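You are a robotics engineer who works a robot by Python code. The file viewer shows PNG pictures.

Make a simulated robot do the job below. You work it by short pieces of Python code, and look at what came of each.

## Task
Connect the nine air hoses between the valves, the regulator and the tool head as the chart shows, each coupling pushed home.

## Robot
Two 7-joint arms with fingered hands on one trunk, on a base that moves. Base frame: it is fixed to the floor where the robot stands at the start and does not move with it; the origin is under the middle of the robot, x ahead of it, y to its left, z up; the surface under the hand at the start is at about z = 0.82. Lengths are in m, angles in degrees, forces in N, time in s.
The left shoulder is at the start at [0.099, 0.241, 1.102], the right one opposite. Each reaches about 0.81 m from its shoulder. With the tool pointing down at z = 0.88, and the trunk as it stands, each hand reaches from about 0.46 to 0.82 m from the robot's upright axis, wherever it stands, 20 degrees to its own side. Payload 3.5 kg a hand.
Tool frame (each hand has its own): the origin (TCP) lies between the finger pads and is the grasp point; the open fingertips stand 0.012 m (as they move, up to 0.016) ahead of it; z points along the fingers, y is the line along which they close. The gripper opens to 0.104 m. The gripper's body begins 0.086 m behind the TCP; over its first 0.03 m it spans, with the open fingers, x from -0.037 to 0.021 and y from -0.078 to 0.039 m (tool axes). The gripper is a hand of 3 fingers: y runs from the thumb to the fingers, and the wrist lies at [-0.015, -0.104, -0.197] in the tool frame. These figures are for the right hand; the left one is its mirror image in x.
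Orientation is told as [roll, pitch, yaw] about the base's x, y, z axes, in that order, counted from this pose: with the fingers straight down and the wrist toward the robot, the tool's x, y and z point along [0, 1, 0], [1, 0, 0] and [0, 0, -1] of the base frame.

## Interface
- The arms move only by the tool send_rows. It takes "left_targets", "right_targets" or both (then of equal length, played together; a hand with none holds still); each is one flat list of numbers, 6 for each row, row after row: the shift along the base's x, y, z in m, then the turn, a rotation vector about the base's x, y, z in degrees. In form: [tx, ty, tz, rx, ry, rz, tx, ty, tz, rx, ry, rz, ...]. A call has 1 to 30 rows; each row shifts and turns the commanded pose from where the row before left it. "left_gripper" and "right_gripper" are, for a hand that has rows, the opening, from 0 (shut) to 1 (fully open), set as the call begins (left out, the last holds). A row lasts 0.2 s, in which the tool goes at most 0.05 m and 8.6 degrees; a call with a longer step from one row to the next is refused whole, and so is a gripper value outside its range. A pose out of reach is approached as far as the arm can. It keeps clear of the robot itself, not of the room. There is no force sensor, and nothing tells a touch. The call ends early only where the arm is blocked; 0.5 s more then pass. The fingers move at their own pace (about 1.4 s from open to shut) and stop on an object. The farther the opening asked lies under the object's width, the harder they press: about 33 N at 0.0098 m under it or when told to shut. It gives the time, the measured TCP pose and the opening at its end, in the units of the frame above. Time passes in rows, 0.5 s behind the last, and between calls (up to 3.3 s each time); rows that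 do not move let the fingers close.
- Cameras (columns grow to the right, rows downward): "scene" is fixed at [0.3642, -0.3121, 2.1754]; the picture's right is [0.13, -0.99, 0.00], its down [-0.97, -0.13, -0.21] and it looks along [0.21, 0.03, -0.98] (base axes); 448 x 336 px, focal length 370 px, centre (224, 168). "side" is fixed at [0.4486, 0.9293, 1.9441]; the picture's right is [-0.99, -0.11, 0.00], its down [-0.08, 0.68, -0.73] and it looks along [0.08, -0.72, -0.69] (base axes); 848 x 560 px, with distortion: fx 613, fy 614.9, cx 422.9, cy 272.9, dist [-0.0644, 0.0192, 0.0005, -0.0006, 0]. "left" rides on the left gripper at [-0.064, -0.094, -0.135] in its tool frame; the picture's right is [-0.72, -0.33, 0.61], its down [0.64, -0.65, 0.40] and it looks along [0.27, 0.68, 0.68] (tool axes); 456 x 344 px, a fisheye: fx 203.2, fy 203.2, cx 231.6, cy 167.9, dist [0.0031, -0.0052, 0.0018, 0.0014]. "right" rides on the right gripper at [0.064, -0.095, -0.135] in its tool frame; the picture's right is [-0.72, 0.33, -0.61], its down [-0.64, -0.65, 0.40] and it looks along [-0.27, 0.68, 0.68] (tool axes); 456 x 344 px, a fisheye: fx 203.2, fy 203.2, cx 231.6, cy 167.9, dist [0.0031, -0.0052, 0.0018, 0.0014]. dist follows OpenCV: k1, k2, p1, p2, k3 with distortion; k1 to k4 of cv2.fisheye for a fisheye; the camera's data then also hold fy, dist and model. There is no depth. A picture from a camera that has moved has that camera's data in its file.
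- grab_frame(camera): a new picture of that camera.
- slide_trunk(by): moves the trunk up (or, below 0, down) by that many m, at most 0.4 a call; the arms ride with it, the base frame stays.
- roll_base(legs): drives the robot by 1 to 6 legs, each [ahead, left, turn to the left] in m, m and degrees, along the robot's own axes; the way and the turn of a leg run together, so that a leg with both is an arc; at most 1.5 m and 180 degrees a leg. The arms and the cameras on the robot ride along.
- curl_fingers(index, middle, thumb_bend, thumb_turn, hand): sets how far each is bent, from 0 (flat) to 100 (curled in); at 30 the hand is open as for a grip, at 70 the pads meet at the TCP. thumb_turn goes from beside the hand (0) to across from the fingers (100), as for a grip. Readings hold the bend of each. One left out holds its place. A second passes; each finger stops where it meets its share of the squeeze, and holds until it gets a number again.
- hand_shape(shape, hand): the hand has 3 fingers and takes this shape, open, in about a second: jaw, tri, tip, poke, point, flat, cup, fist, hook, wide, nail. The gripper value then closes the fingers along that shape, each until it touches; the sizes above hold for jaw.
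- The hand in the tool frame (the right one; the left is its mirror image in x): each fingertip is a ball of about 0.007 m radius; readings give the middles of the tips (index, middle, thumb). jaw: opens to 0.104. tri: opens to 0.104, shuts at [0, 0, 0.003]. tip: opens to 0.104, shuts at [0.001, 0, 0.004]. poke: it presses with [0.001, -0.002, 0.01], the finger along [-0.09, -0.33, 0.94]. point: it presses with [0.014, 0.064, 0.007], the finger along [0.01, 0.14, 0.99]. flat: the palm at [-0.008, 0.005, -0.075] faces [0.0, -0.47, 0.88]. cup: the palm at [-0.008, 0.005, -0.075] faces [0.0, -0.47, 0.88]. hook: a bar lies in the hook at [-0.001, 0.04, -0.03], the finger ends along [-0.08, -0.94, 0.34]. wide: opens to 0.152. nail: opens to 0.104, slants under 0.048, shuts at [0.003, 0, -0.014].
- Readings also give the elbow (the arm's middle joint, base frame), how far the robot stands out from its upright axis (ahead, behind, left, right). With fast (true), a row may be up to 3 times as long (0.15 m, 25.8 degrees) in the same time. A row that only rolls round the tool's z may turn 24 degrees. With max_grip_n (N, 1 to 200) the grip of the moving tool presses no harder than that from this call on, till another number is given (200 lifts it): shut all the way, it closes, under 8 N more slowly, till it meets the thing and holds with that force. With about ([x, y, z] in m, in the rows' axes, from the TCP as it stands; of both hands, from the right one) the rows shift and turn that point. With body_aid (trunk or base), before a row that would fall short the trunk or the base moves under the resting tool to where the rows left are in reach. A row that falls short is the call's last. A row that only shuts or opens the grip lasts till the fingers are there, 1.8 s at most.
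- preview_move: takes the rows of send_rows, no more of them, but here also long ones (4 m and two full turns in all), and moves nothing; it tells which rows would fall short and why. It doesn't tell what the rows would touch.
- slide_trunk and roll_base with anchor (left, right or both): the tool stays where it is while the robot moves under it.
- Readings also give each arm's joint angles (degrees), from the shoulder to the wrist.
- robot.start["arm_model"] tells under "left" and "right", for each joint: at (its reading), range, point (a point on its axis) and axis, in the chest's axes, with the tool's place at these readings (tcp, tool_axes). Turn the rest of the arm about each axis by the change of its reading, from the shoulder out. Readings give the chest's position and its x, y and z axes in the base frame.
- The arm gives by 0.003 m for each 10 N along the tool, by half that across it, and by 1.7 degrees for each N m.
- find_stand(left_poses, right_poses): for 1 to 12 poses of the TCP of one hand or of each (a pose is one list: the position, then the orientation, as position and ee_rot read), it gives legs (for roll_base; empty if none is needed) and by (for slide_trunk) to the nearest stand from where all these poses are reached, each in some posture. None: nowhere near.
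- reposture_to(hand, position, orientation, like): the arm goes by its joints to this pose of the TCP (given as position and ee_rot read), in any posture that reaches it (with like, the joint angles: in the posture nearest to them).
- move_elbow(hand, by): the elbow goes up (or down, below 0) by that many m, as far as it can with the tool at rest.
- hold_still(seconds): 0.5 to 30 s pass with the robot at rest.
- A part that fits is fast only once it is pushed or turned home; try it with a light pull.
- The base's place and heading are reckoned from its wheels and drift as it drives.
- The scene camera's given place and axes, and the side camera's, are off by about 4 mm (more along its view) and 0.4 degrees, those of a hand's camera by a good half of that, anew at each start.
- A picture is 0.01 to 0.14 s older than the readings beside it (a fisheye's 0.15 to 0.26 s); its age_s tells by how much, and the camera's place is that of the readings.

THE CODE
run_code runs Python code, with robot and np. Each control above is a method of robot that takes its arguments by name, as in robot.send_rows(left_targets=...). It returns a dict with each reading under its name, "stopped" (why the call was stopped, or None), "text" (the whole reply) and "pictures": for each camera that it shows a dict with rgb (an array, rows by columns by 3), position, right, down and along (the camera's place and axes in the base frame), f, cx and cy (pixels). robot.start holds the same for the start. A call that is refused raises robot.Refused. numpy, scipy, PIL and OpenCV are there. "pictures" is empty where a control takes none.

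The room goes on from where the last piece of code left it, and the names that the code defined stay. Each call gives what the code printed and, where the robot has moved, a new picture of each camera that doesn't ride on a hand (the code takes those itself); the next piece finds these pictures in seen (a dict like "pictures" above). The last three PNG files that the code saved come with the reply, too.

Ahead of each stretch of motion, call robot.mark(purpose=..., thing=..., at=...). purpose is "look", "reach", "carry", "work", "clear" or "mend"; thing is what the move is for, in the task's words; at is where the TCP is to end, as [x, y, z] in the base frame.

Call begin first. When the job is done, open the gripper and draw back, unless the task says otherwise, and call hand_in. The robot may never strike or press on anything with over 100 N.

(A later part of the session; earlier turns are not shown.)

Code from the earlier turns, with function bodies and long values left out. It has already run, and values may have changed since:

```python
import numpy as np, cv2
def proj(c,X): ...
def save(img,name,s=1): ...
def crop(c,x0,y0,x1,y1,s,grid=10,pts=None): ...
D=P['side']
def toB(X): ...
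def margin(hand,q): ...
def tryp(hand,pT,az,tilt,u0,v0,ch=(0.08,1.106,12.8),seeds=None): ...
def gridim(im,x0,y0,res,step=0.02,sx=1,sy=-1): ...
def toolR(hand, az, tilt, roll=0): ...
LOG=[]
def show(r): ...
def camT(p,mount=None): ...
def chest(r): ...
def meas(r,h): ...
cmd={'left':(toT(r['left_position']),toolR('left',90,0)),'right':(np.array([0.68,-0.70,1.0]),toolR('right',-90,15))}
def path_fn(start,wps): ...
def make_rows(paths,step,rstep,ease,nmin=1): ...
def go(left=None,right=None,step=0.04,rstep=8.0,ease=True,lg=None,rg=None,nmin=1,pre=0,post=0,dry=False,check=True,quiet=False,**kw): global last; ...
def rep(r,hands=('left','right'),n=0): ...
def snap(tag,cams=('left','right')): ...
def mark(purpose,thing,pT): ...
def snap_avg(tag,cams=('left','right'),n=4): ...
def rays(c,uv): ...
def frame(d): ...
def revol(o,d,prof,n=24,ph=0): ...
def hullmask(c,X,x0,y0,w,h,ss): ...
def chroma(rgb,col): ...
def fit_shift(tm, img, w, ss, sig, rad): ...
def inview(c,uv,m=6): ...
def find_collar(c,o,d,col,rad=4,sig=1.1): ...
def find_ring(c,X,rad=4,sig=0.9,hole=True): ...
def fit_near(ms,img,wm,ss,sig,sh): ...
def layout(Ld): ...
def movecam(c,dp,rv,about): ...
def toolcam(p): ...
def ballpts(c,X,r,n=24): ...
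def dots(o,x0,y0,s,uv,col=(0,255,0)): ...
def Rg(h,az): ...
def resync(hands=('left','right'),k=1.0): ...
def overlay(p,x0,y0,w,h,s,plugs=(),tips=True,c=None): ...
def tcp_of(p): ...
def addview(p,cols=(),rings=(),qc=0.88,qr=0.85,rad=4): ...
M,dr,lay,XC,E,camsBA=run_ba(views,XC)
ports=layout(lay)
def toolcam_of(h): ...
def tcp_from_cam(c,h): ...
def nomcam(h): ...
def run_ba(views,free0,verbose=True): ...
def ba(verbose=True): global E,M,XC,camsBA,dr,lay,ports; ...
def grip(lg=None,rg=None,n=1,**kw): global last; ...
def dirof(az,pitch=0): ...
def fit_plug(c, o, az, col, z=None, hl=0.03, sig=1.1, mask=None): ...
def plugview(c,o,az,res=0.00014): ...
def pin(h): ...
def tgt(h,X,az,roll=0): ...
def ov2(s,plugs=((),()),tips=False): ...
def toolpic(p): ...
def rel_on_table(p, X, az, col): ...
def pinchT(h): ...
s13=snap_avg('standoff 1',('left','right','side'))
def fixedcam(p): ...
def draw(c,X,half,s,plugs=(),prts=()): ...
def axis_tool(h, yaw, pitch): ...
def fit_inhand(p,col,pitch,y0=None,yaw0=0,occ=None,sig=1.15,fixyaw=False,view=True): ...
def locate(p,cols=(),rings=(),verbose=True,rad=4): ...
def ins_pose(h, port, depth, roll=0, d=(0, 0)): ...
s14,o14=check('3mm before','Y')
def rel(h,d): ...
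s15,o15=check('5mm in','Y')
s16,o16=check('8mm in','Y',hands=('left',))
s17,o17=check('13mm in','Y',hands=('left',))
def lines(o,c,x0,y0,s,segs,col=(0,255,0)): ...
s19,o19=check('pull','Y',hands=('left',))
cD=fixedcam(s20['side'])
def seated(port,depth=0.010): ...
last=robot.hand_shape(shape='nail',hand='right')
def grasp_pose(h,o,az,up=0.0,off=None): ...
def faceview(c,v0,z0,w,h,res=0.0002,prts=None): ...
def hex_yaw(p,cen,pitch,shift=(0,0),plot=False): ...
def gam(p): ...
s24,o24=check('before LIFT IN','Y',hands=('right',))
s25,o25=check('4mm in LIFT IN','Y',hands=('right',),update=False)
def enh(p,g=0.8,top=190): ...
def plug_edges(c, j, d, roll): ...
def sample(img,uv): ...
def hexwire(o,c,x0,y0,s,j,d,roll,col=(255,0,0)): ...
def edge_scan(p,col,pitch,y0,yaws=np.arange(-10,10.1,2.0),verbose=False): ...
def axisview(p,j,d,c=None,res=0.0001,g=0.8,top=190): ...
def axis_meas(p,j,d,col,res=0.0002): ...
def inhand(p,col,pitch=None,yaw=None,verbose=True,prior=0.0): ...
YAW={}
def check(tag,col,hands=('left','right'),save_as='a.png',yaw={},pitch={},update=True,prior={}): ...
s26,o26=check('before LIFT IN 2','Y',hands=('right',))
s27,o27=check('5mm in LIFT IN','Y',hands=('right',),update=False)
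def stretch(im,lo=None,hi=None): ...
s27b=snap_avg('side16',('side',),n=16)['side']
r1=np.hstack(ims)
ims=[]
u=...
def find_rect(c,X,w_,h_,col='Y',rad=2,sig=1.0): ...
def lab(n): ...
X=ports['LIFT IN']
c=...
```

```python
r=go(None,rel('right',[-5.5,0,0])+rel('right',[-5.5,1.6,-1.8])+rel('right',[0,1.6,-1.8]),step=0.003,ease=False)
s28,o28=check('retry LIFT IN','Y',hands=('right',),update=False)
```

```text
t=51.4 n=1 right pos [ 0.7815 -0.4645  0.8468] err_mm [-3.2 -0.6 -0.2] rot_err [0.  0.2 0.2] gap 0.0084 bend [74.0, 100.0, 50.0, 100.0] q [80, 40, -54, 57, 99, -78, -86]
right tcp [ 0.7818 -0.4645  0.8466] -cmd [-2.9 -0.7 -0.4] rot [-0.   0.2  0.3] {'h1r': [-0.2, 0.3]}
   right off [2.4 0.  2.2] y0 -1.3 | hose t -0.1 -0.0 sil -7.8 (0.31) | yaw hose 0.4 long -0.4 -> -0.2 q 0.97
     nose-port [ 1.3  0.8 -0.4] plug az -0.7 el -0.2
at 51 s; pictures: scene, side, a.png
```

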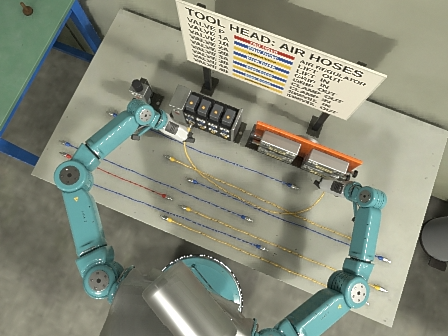

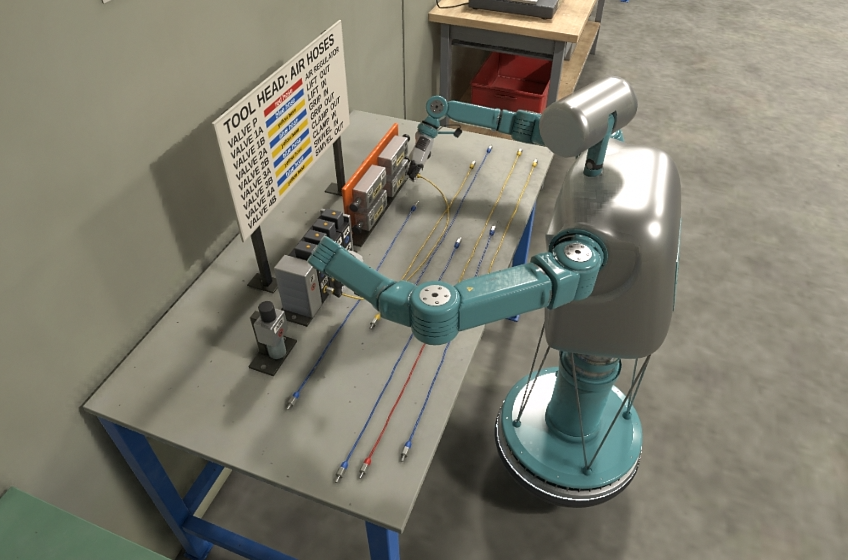

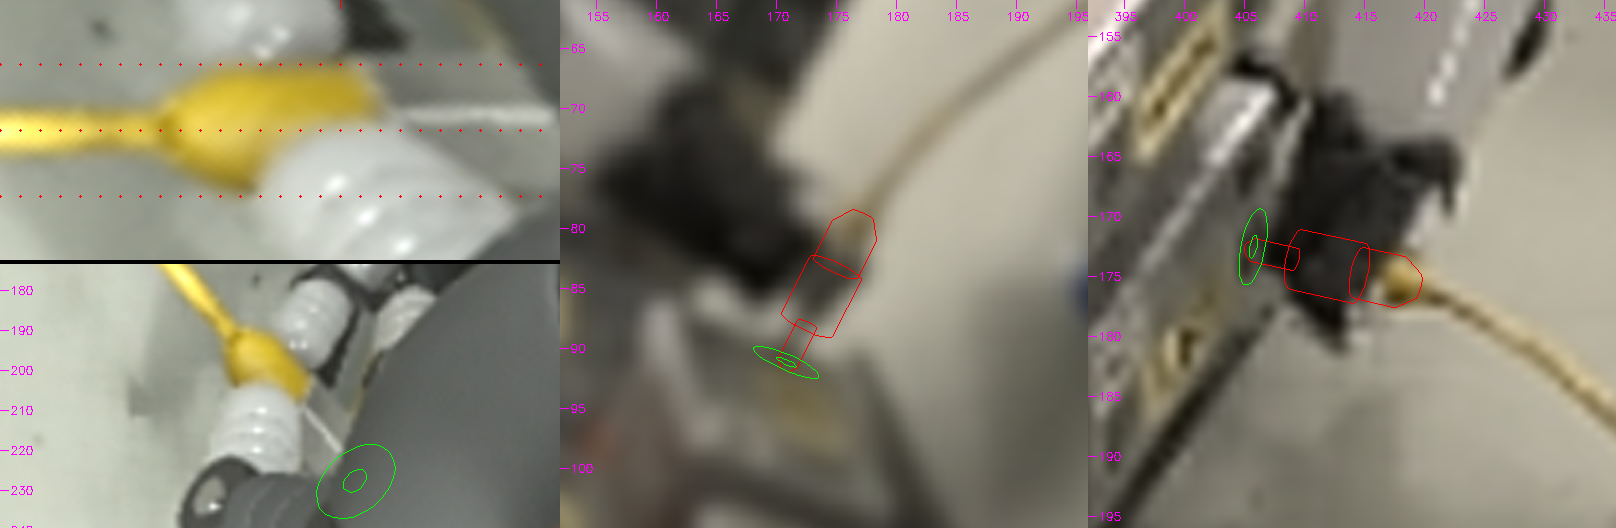

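```python
_make_rows=make_rows
def make_rows(paths,step,rstep,ease,nmin=1):
    for f in paths.values():
        ps,_=f(np.linspace(0,1,200)); nmin=max(nmin,int(np.ceil(np.linalg.norm(np.diff(ps,axis=0),axis=1).sum()/step-1e-6)))
    return _make_rows(paths,step,rstep,ease,nmin)
r=go(None,rel('right',[-6.5,0,0]),step=0.004,ease=False)
s29,o29=check('backed off','Y',hands=('right',),update=False)
s29b=snap_avg('side16',('side','left'),n=16)
X=ports['LIFT IN']; u=proj(cD,X); ims=[]
for p in(s26['side'],s28['side'],s29b['side']): ims.append(crop(stretch(p['rgb'],10,150),400,164,426,184,20,2,pts=[u]))
r1=np.hstack(ims); ims=[]
c29=dict(o29['left'][0]); c29['rgb']=s29b['left']['rgb']
for c in(o26['left'][0],o28['left'][0],c29):
    u=proj(c,X); ims.append(crop(stretch(c['rgb'],60,200),162,68,188,96,20,2,pts=[u]))
save(np.vstack([r1,np.hstack(ims)]),'b.png')
```

```text
t=52.3 n=2 right pos [ 0.7769 -0.4658  0.848 ] err_mm [-1.3 -2.   1. ] rot_err [0.  0.2 0.1] gap 0.0074 bend [74.0, 100.0, 50.0, 100.0] q [79, 42, -54, 60, 99, -77, -85]
right tcp [ 0.7775 -0.4664  0.8472] -cmd [-0.7 -2.5  0.2] rot [-0.   0.2  0.1] {'h1r': [-0.1, 0.5]}
   right off [1.3 0.  2.4] y0 -1.3 | hose t 1.0 1.5 sil -8.0 (0.44) | yaw hose 3.9 long 3.0 -> 2.3 q 0.98
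     nose-port [-1.9  0.4  0.3] plug az 1.6 el -0.2
at 52 s; pictures: scene, side, a.png, b.png
```

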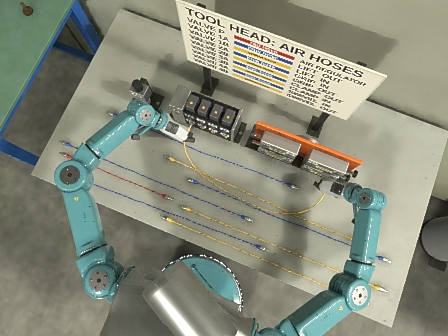

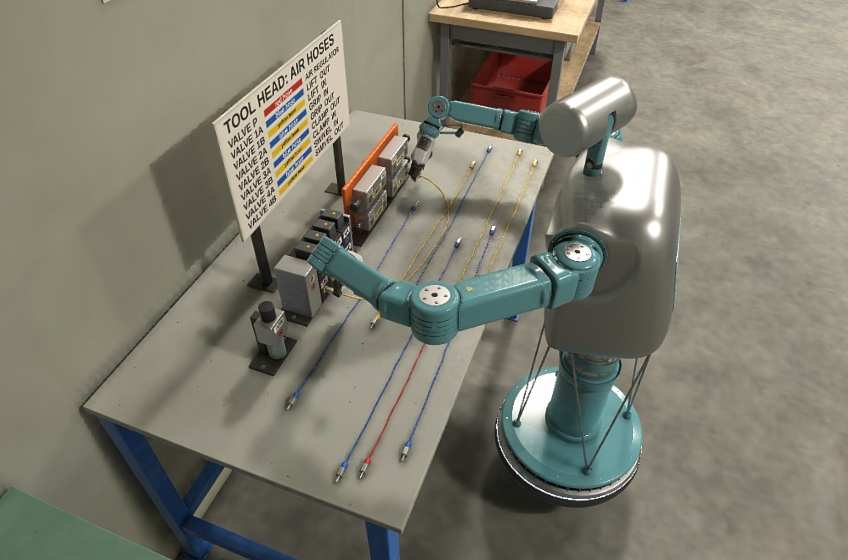

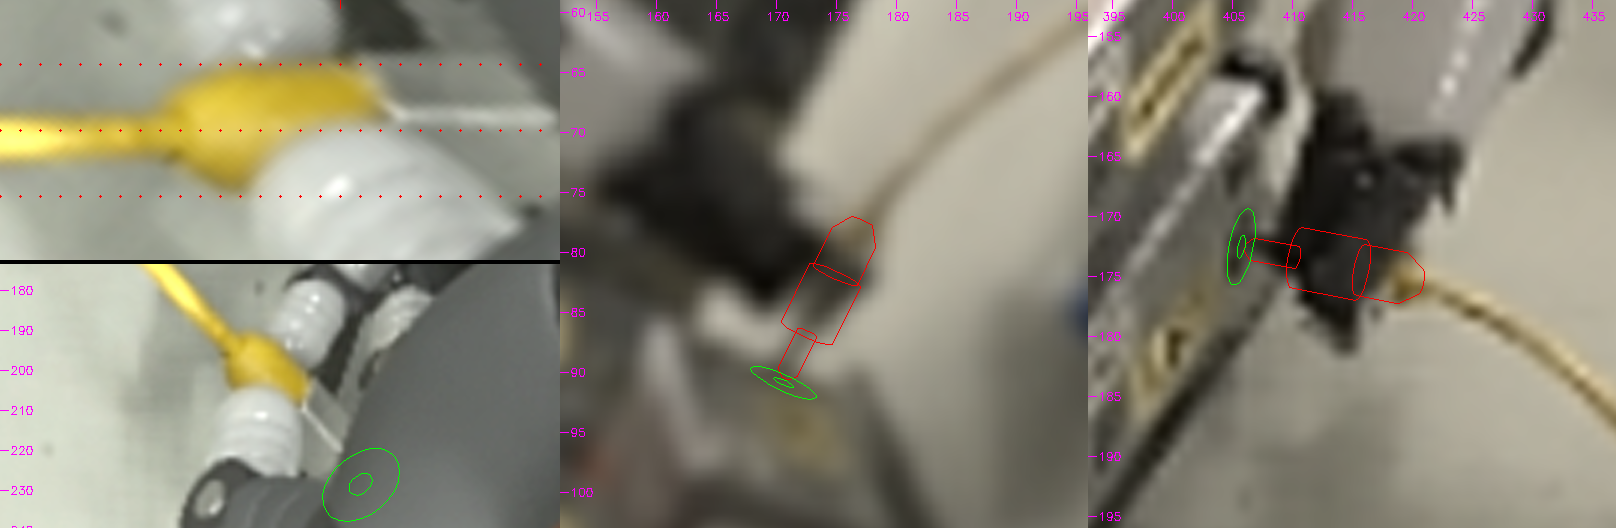

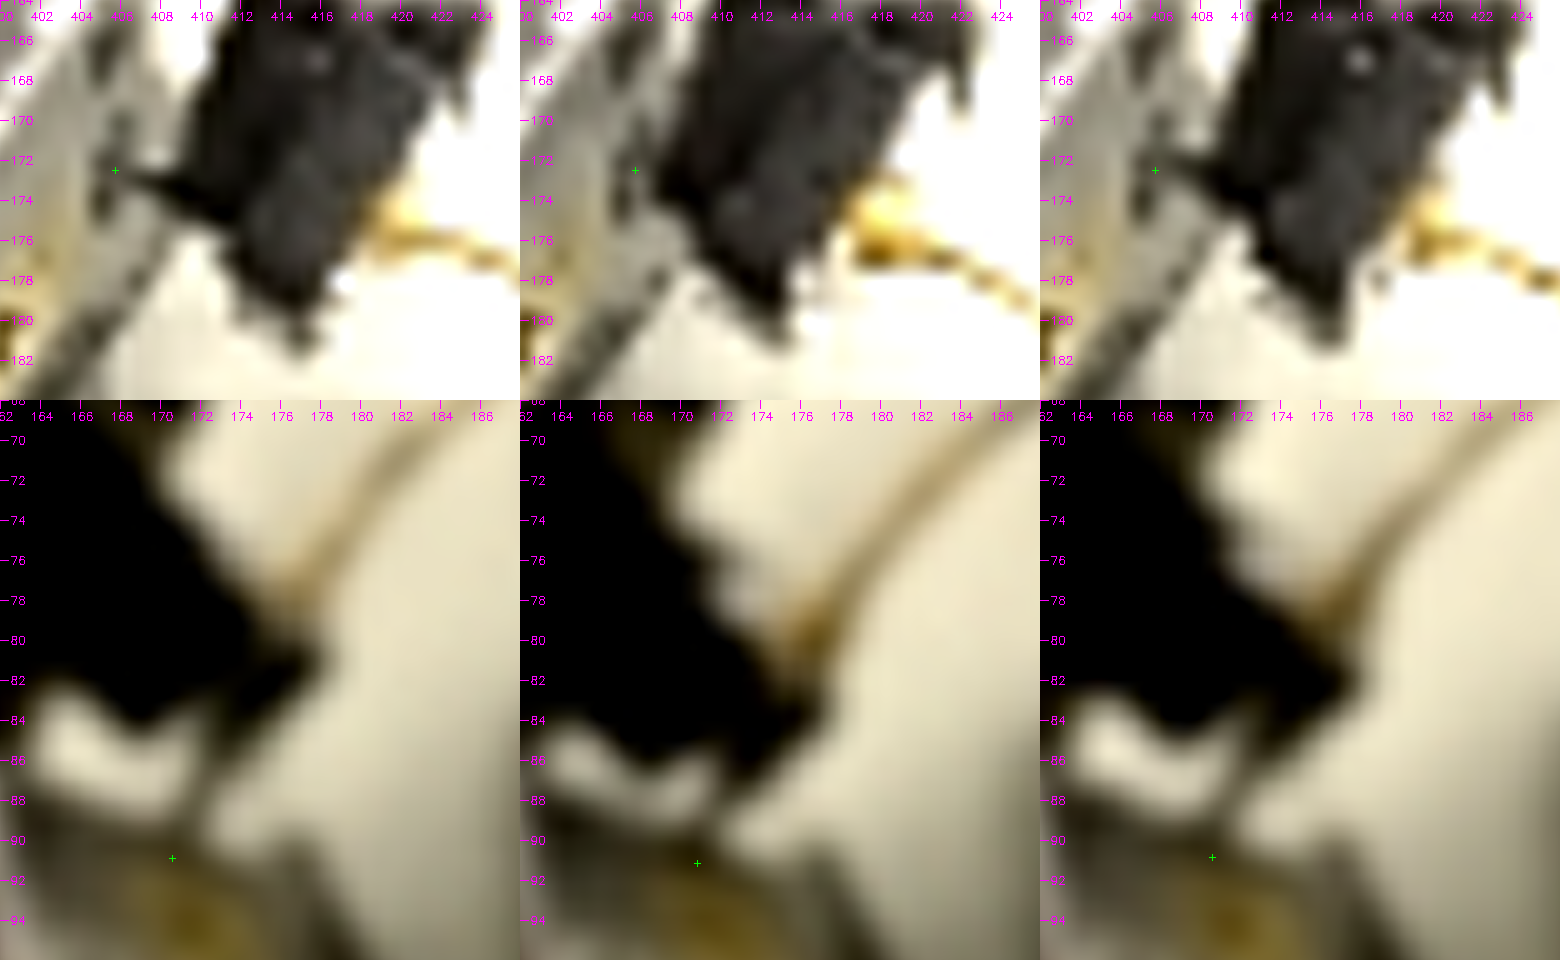

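```python
def rows(h,ds,**kw):
    # explicit small rows, mm, table axes
    global last
    ds=np.array(ds,float)*0.001; a={h+'_targets':[float(v) for v in np.hstack([toB(ds),np.zeros_like(ds)]).ravel()]}
    last=robot.send_rows(**a,**kw); cmd[h]=(cmd[h][0]+ds.sum(0),cmd[h][1]); LOG.append((dict(cmd),{k:v for k,v in last.items() if k!='pictures'})); rep(last,[h],len(ds)); return last
r=rows('right',[[0,2.1,-2.8],[2,0,0],[2.2,0,0],[2.2,0,0]])
s30,o30=check('retry 2','Y',hands=('right',),update=False)
def crossfig(os_,ss_):
    X=ports['LIFT IN']; u=proj(cD,X)
    r1=np.hstack([crop(stretch(p['side']['rgb'],10,150),400,164,426,184,20,2,pts=[u]) for p in ss_])
    r2=np.hstack([crop(stretch(o['left'][0]['rgb'],60,200),162,72,188,96,20,2,pts=[proj(o['left'][0],X)]) for o in os_])
    return np.vstack([r1,r2])
save(crossfig([o27,o29,o30],[s27,s29,s30]),'b.png')
```

```text
t=53.7 n=4 right pos [ 0.7806 -0.4621  0.8435] err_mm [-4.  -0.4 -0.7] rot_err [0.1 0.4 0.2] gap 0.0077 bend [75.0, 100.0, 50.0, 100.0] q [79, 40, -54, 58, 99, -77, -86]
right tcp [ 0.7807 -0.4629  0.8431] -cmd [-3.8 -1.1 -1.1] rot [0.  0.4 0.2] {'h1r': [0.1, -0.1]}
   right off [1.3 0.  3.4] y0 -1.3 | hose t 0.4 0.8 sil -8.6 (0.73) | yaw hose 3.3 long 2.9 -> 2.2 q 0.98
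     nose-port [ 1.6  4.  -5. ] plug az 1.6 el -0.4
at 54 s; pictures: scene, side, a.png, b.png
```

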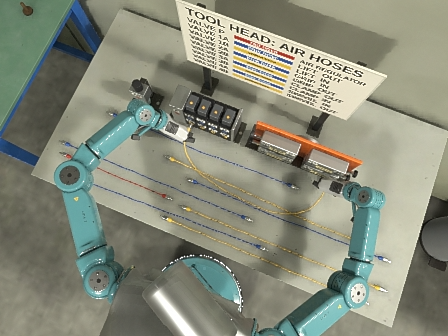

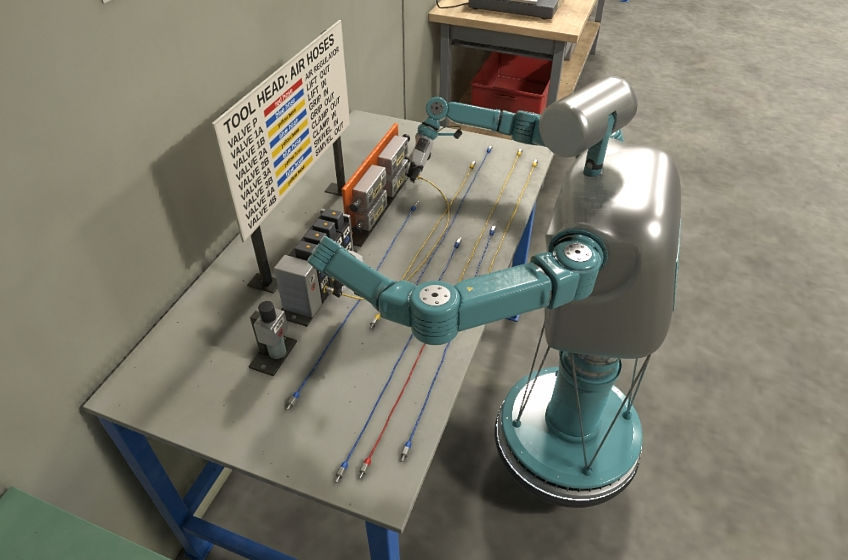

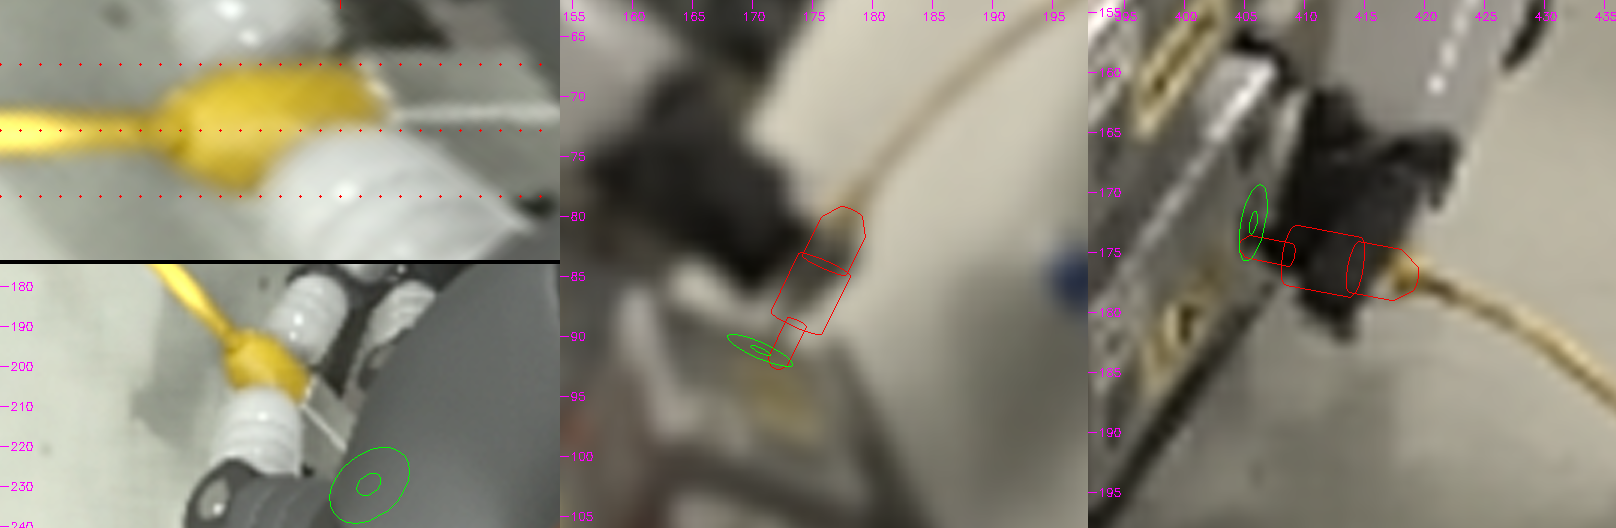

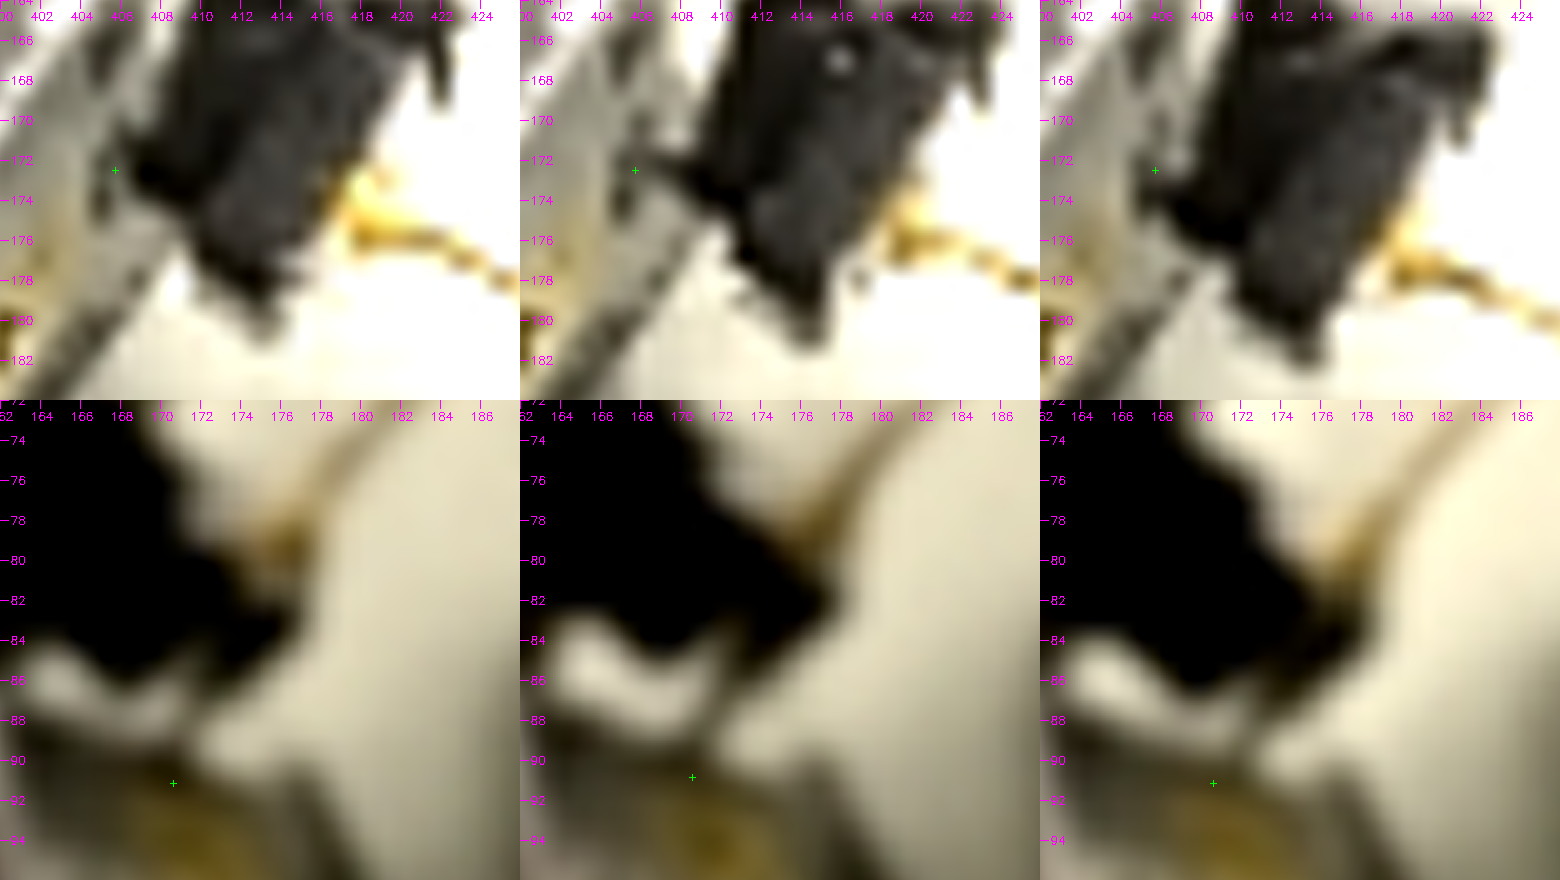

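```python
mark('look','LIFT IN port and the yellow hose coupling',[0.745,-0.26,0.885])
r=go([(np.array([0.735,-0.05,0.895]),toolR('left',0,15)),(np.array([0.745,-0.26,0.88]),toolR('left',0,15))],rel('right',[-2,0,0]),step=0.045)
s31=snap_avg('close look',('left','right'),n=8)
cL,PL,RL=locate(s31['left'],['h1r','h5r'],['SWIVEL OUT','LIFT OUT','SWIVEL IN','CLAMP OUT','GRIP OUT'])
save(s31['left']['rgb'],'b.png',3.5)
X=ports['LIFT IN']
save(np.hstack([draw(cL,X,25,16),draw(cL,X,25,16,[],[X,ports['LIFT OUT']])]),'a.png')
```

```text
t=56.2 n=10 left pos [ 0.7441 -0.2591  0.8827] err_mm [-0.9  0.9  2.7] rot_err [ 0.2 -0.3  0.1] gap 0.0259 bend [71.0, 93.0, 50.0, 100.0] q [107, 5, -103, 65, 111, -42, -42]
t=56.2 n=10 right pos [ 0.7806 -0.4622  0.8432] err_mm [-1.9 -0.4 -1. ] rot_err [-0.1  0.2  0.2] gap 0.0076 bend [75.0, 100.0, 50.0, 100.0] q [79, 40, -54, 58, 99, -77, -86]
left tcp [ 0.7421 -0.2581  0.8802] -cmd [-2.9  1.9  0.2] rot [ 0.1 -0.2  0.2] {'h1r': [0.4, 0.1], 'h5r': [-0.5, -0.9], 'CLAMP OUT': [0.5, 0.2], 'GRIP OUT': [0.7, 0.2]}
at 56 s; pictures: scene, side, b.png, a.png
```

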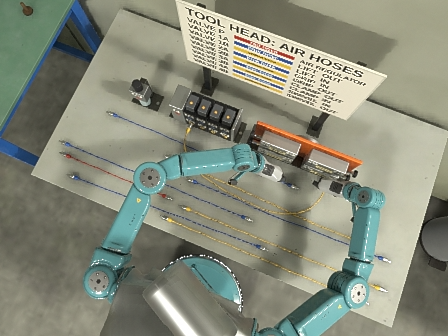

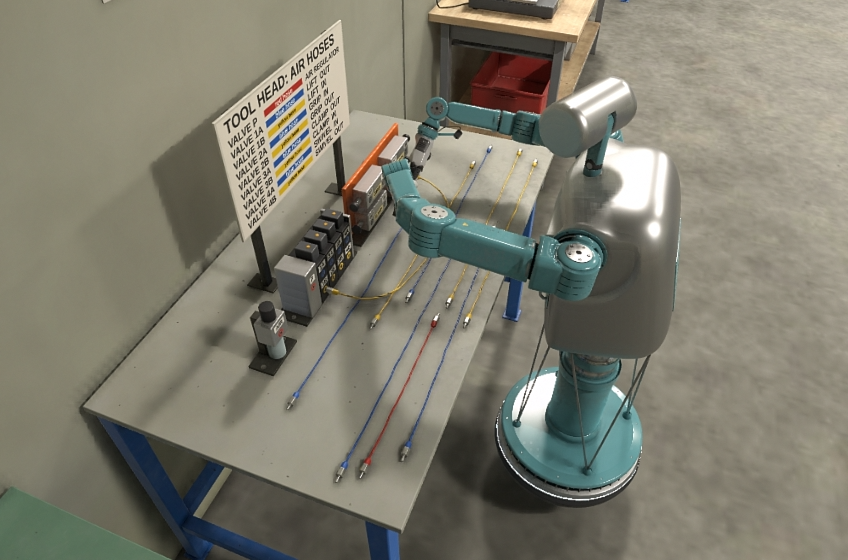

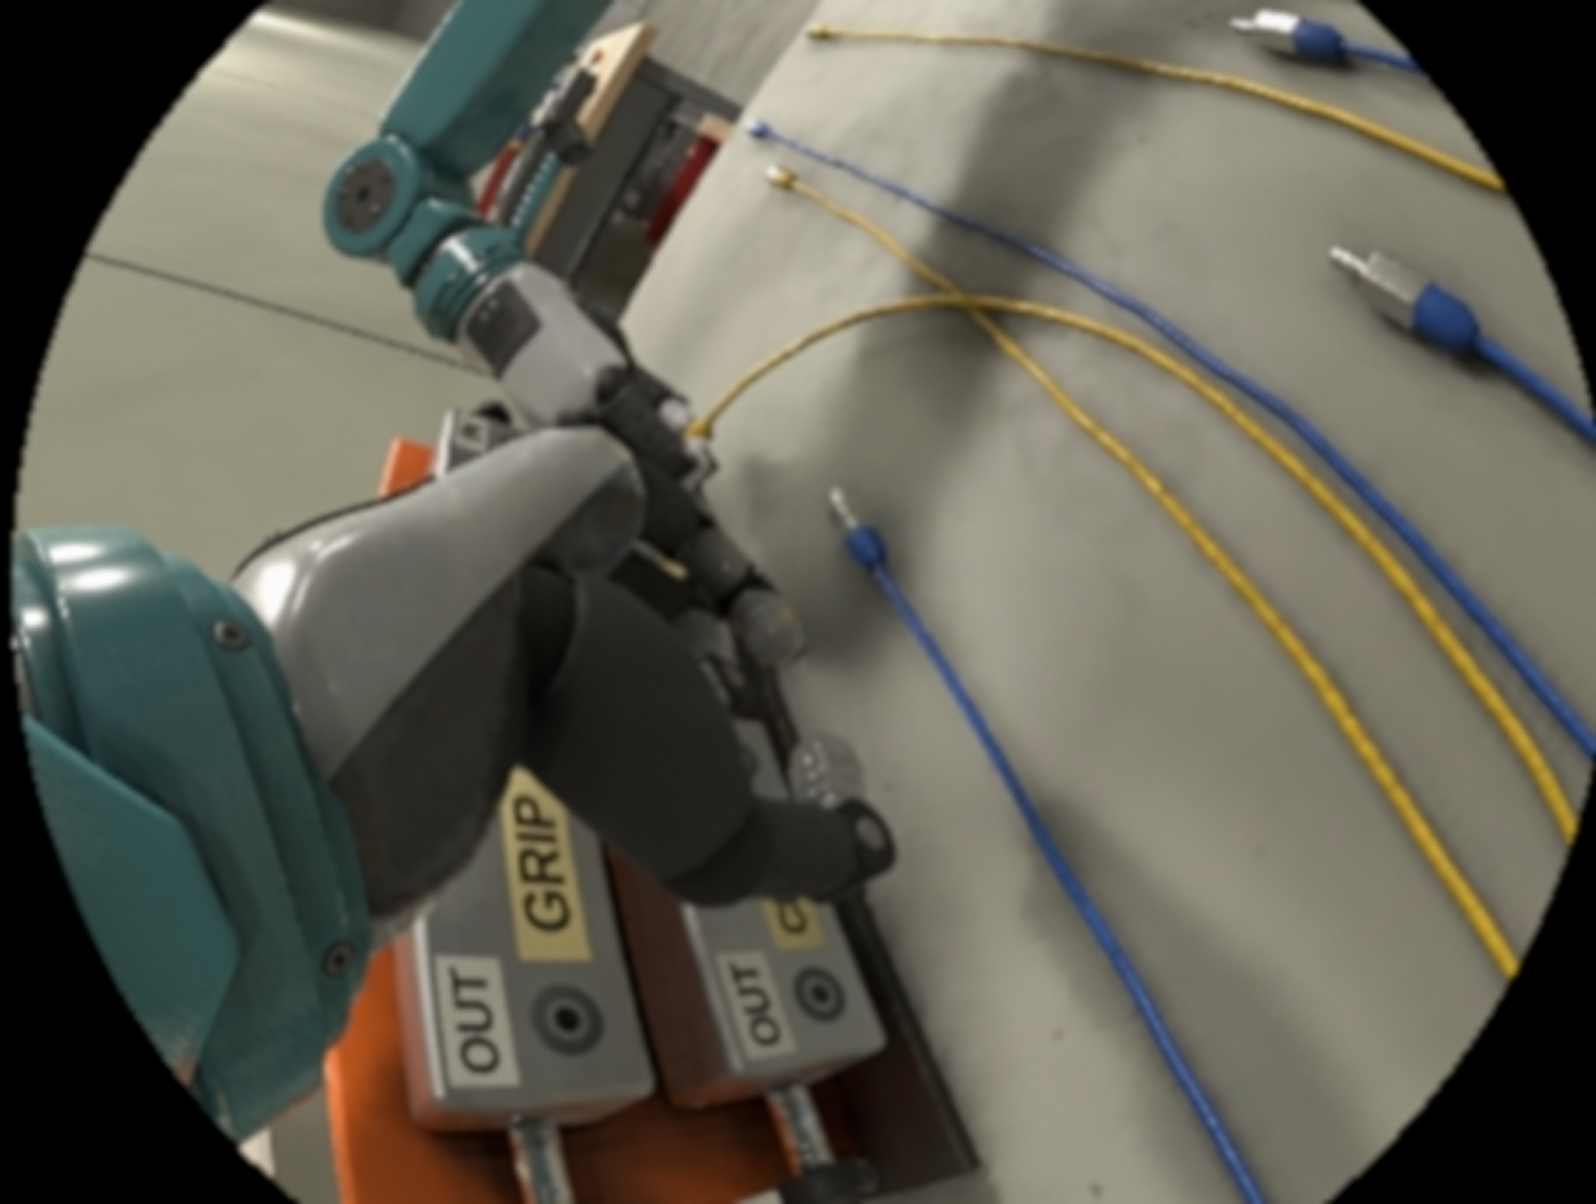

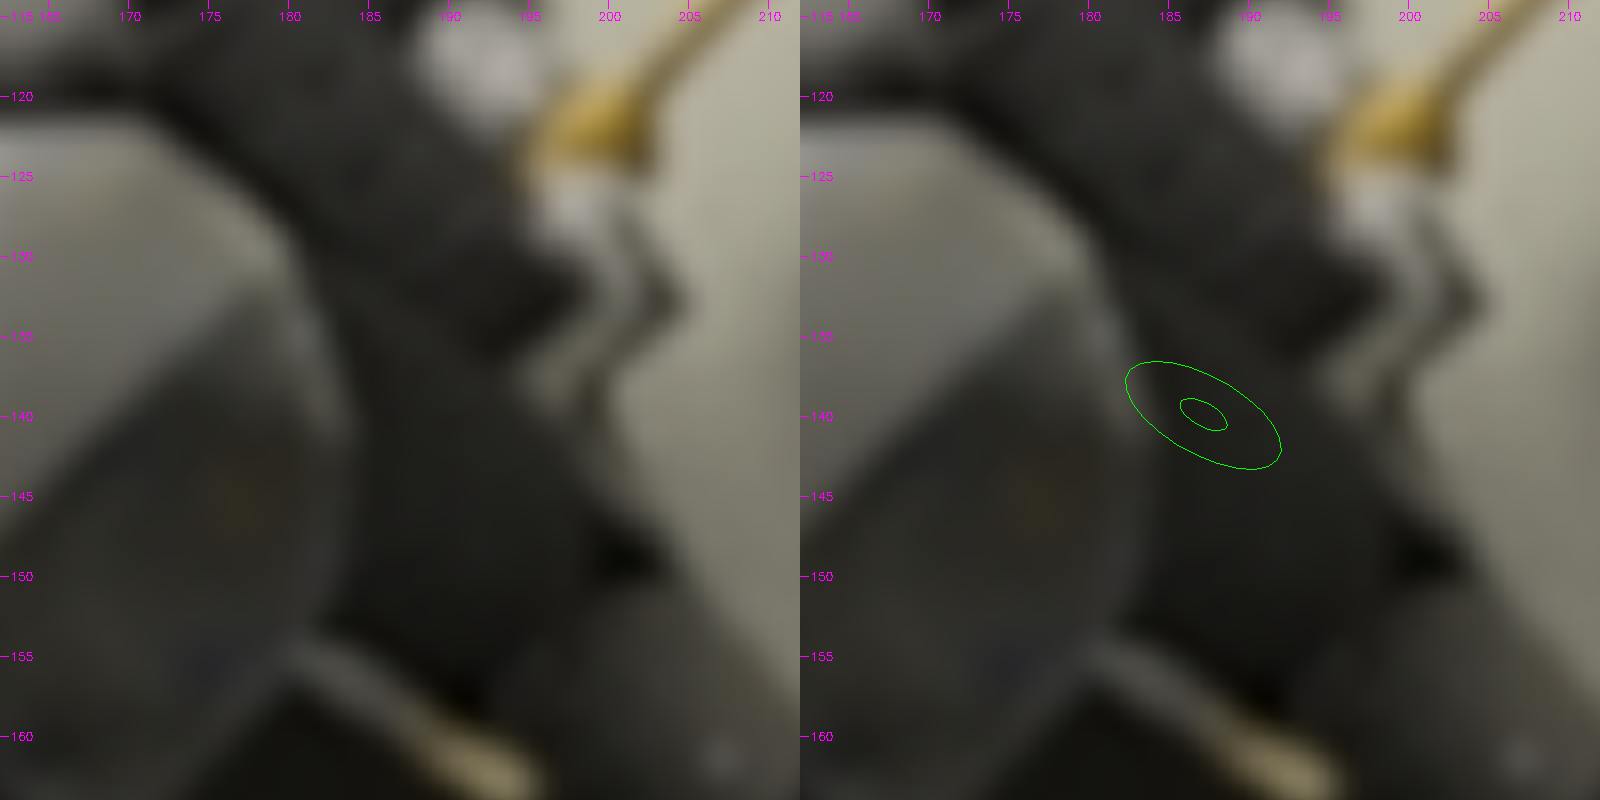

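```python
tcL=toolcam_of('left'); X=ports['LIFT IN']
HP=np.array([[-0.002,0.02,-0.014],[-0.002,-0.04,-0.005],[0,0.065,-0.04],[0.02,0.05,-0.035],[0.028,0.03,-0.07],[0.037,-0.06,-0.11],[0.05,-0.104,-0.197],[0.015,-0.15,-0.18],[-0.085,-0.11,-0.135],[-0.064,-0.115,-0.12]])
def camat(h,P_,R_):
    c=dict(toolcam_of(h)); c['position']=P_+R_@c['position']
    for k in('right','down','along'): c[k]=R_@c[k]
    return c
best=[]
for az in range(-20,41,10):
  for roll in range(0,61,10):
    for tl in(15,25):
      R_=toolR('left',az,tl,roll)
      for u in np.arange(0.70,0.78,0.015):
        for v in(-0.27,-0.30,-0.33):
          for z in(0.85,0.87,0.89,0.91):
            P_=np.array([u,v,z]); W=HP@R_.T+P_
            if W[:,0].max()>0.792 or W[:,2].min()<0.848 or W[:,1].min()<-0.365: continue
            c=camat('left',P_,R_); w=c['position']-X; el=np.degrees(np.arctan2(w[2],w[1])); uv=proj(c,X)
            free=(uv[1]<108 and uv[1]>20) or (uv[0]-205>0.55*(uv[1]-125) +12 and uv[0]<400 and uv[1]<300)
            if free and el<17 and w[0]<-0.08: best.append((np.linalg.norm(w)+0.0004*(abs(az)+roll),az,roll,tl,P_,uv.round(),round(el),w.round(3)))
best.sort(key=lambda b:b[0])
for b in best[:8]: print(b)
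```

```text
(np.float64(0.30520971577968603), 40, 40, 25, array([ 0.775, -0.33 ,  0.89 ]), array([305., 127.]), 14, array([-0.212,  0.167,  0.043]))
(np.float64(0.30558673559912397), 40, 60, 25, array([ 0.775, -0.33 ,  0.91 ]), array([345., 158.]), 5, array([-0.209,  0.163,  0.015]))
(np.float64(0.30618108937143473), 40, 50, 25, array([ 0.775, -0.33 ,  0.89 ]), array([319., 137.]), 6, array([-0.212,  0.167,  0.019]))
(np.float64(0.30831325261577025), 40, 50, 25, array([ 0.775, -0.33 ,  0.91 ]), array([331., 146.]), 13, array([-0.212,  0.167,  0.039]))
(np.float64(0.31520660015768504), 30, 40, 25, array([ 0.775, -0.33 ,  0.89 ]), array([296., 139.]), 12, array([-0.204,  0.197,  0.043]))
(np.float64(0.31581323084256185), 30, 60, 25, array([ 0.775, -0.33 ,  0.91 ]), array([335., 170.]), 5, array([-0.202,  0.193,  0.015]))
(np.float64(0.31631764745600044), 30, 50, 25, array([ 0.775, -0.33 ,  0.89 ]), array([310., 149.]), 5, array([-0.204,  0.197,  0.019]))
(np.float64(0.31701267818932977), 40, 40, 25, array([ 0.76, -0.33,  0.89]), array([300., 132.]), 14, array([-0.227,  0.167,  0.043]))
at 56 s; pictures: none, as the robot has not moved
```

```python
best=[]
for az in range(-10,31,5):
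  for roll in range(0,51,10):
    for tl in(5,15):
      R_=toolR('left',az,tl,roll)
      for u in np.arange(0.72,0.785,0.01):
        for v in(-0.24,-0.27,-0.30):
          for z in(0.85,0.86,0.87,0.88,0.89):
            P_=np.array([u,v,z]); W=HP@R_.T+P_
            if W[:,0].max()>0.794 or W[:,2].min()<0.848 or W[:,1].min()<-0.365: continue
            c=camat('left',P_,R_); w=c['position']-X; el=np.degrees(np.arctan2(w[2],w[1])); uv=proj(c,X)
            free=(uv[1]<108 and uv[1]>20) or (uv[0]-205>0.55*(uv[1]-125)+8 and uv[0]<400 and uv[1]<300)
            if free and el<16 and -w[0]/w[1]<0.58: best.append((round(np.linalg.norm(w)+0.0004*(abs(az)+roll),3),az,roll,tl,P_,uv.round(),round(el),w.round(3)))
best.sort(key=lambda b:b[0])
for b in best[:8]: print(b)
b=best[0]
r=go([(b[4],toolR('left',b[1],b[3],b[2]))],None,step=0.03)
s32=snap_avg('close look 2',('left','right'),n=8)
cL,PL,RL=locate(s32['left'],['h1r','h5r'],['SWIVEL OUT','LIFT OUT','SWIVEL IN','CLAMP OUT','GRIP OUT'])
save(s32['left']['rgb'],'b.png',3.5)
save(np.hstack([draw(enh(cL),X,25,16),draw(enh(cL),X,25,16,[],[X,ports['LIFT OUT']])]),'a.png')
```

```text
(np.float64(0.341), 5, 20, 15, array([ 0.78, -0.3 ,  0.86]), array([227., 139.]), 15, array([-0.139,  0.29 ,  0.077]))
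(np.float64(0.343), 10, 20, 15, array([ 0.77, -0.3 ,  0.86]), array([229., 136.]), 15, array([-0.159,  0.28 ,  0.077]))
(np.float64(0.345), 5, 20, 15, array([ 0.77, -0.3 ,  0.86]), array([224., 144.]), 15, array([-0.149,  0.29 ,  0.077]))
(np.float64(0.352), 5, 30, 15, array([ 0.78, -0.3 ,  0.87]), array([247., 152.]), 12, array([-0.14 ,  0.301,  0.063]))
(np.float64(0.353), 0, 30, 15, array([ 0.78, -0.3 ,  0.87]), array([242., 159.]), 11, array([-0.128,  0.31 ,  0.063]))
(np.float64(0.354), 5, 30, 15, array([ 0.78, -0.3 ,  0.88]), array([252., 155.]), 14, array([-0.14 ,  0.301,  0.073]))
(np.float64(0.354), 10, 30, 15, array([ 0.77, -0.3 ,  0.87]), array([249., 149.]), 12, array([-0.161,  0.291,  0.063]))
(np.float64(0.355), 0, 30, 15, array([ 0.78, -0.3 ,  0.88]), array([247., 162.]), 13, array([-0.128,  0.31 ,  0.073]))
t=57.3 n=3 left pos [ 0.778  -0.2991  0.8608] err_mm [-2.   0.9  0.8] rot_err [ 0.  -0.   0.3] gap 0.0259 bend [71.0, 93.0, 50.0, 100.0] q [92, 4, -90, 55, 115, -30, -56]
left tcp [ 0.7777 -0.2987  0.8602] -cmd [-2.3  1.3  0.2] rot [0.  0.  0.3] {'h1r': [0.2, -0.3], 'CLAMP OUT': [-0.1, 0.3]}
at 57 s; pictures: scene, side, b.png, a.png
```

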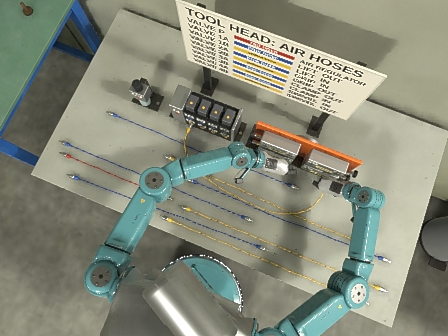

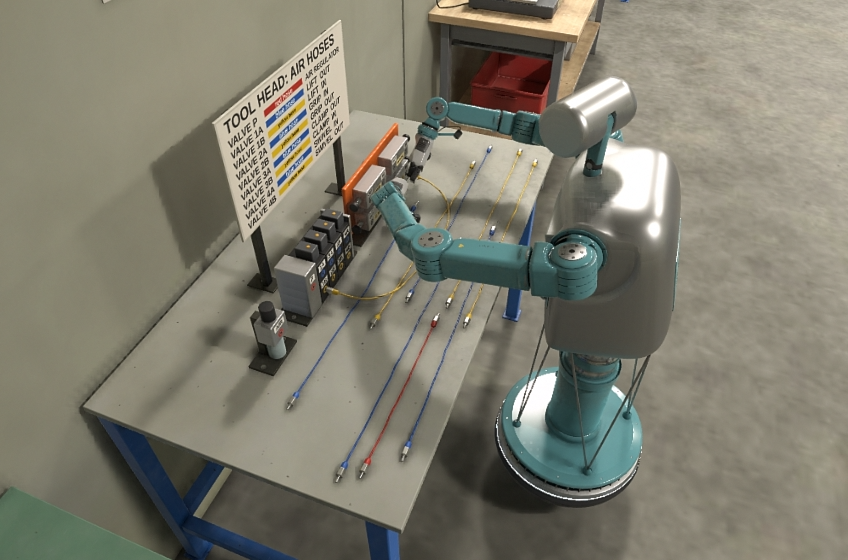

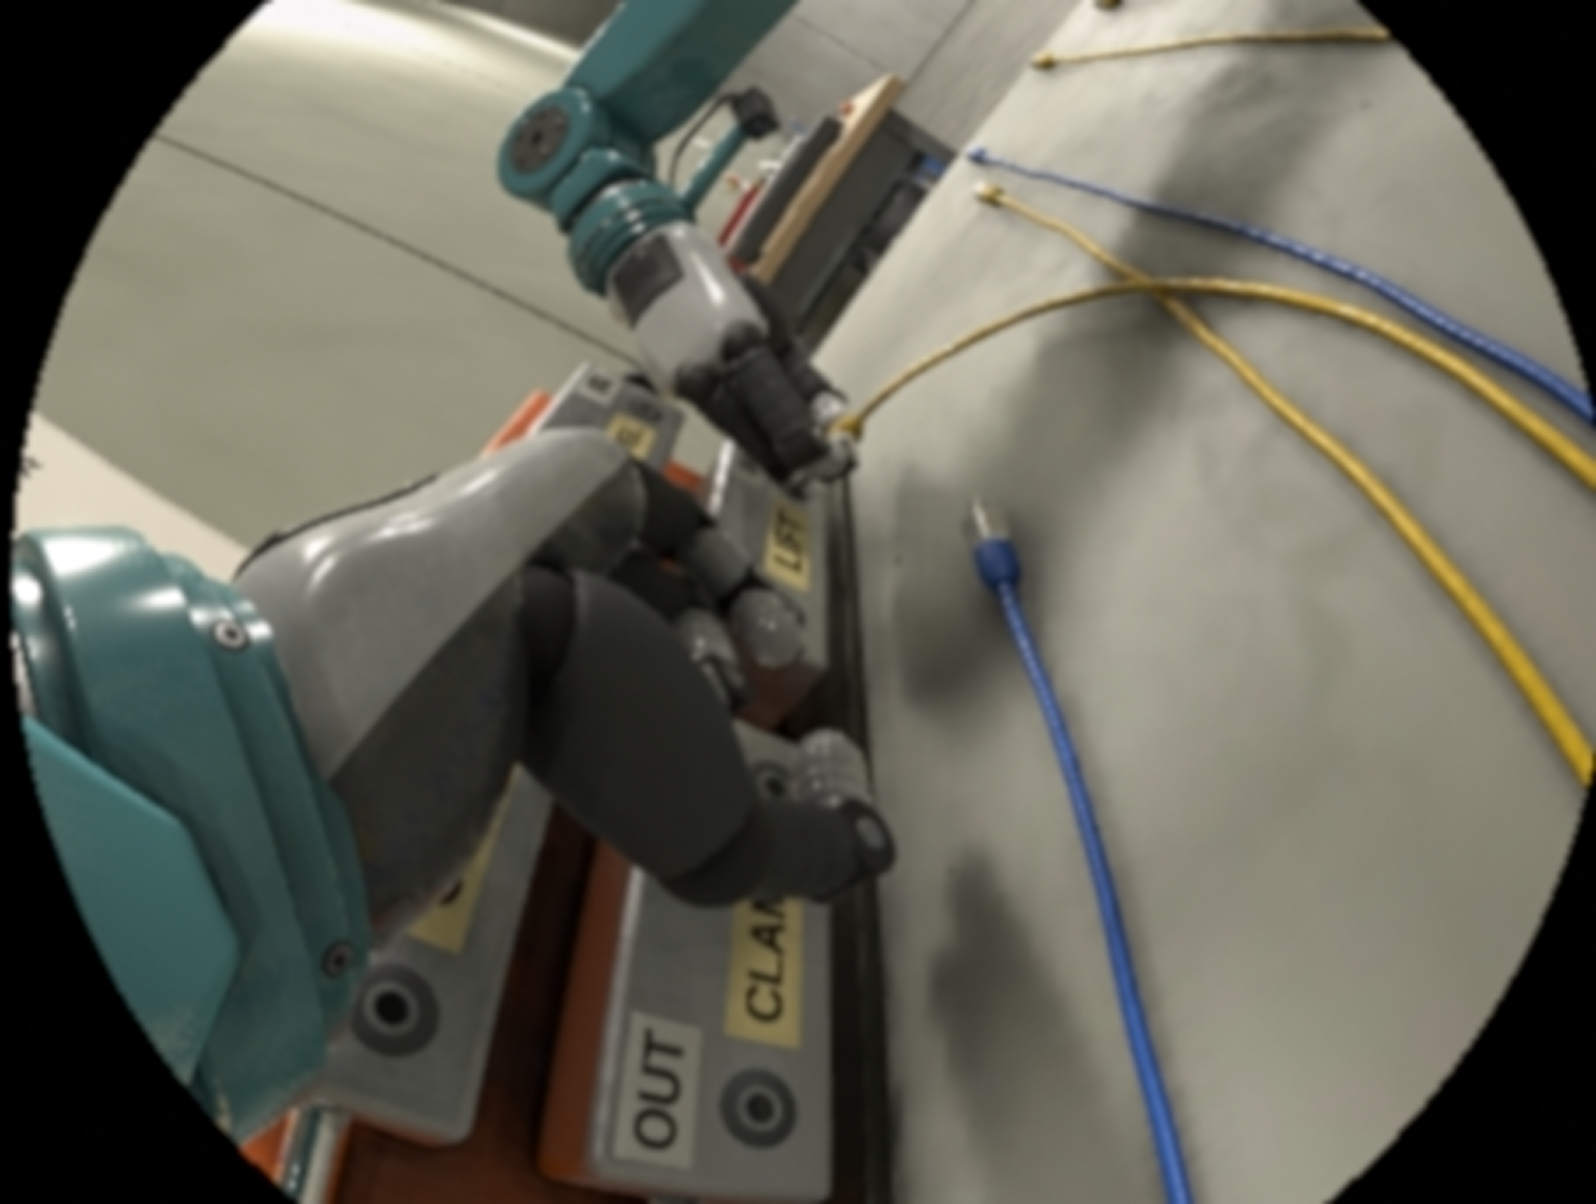

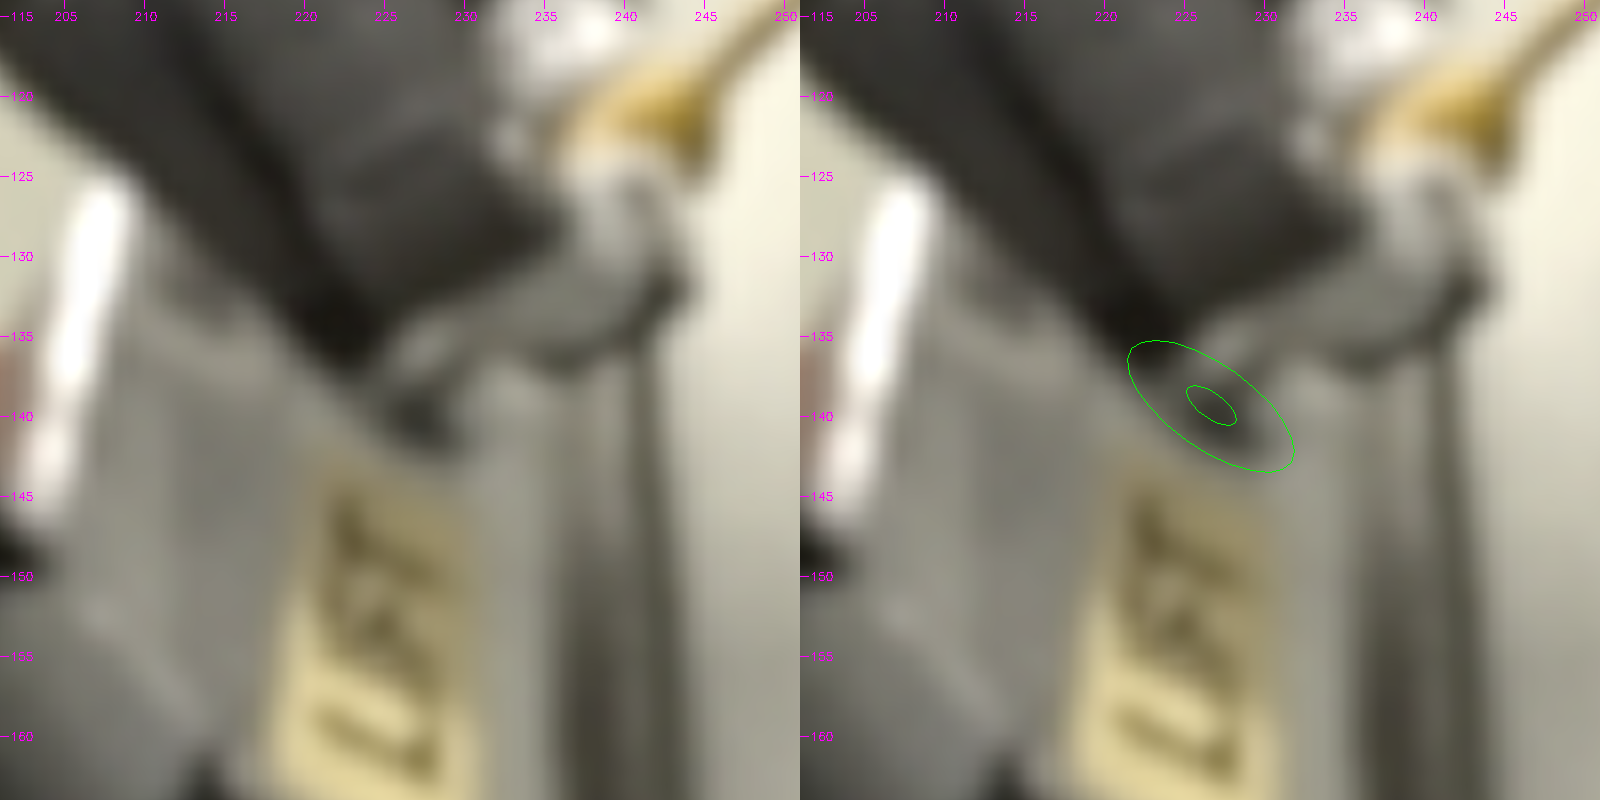

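```python
import inspect, time
s,out=check('chk','Y',hands=('right',),update=False,pitch={'right':20},yaw={'right':-3})
save(np.hstack([enh(s['left'])['rgb'],enh(s['right'])['rgb']]),'b.png',2)
cL=out['left'][0]
u=proj(cL,ports['LIFT IN']); print(u)
im=crop(enh(cL,0.7,150),int(u[0])-20,int(u[1])-24,int(u[0])+28,int(u[1])+16,20,5)
save(im,'c.png')
```

```text
right tcp [ 0.7808 -0.4625  0.8433] -cmd [-1.7 -0.7 -1. ] rot [-0.   0.2  0.2] {'h1r': [0.0, 0.2]}
   right off [1.4 0.  3.6] y0 -1.4 | hose t 1.6 2.8 sil -10.0 (0.50) | yaw hose 7.3 long 7.5 -> -3.0 q 0.96
     nose-port [ 1.5  1.  -8.1] plug az -3.7 el -5.2
[226.7424 139.1138]
at 57 s; pictures: a.png, b.png, c.png
```

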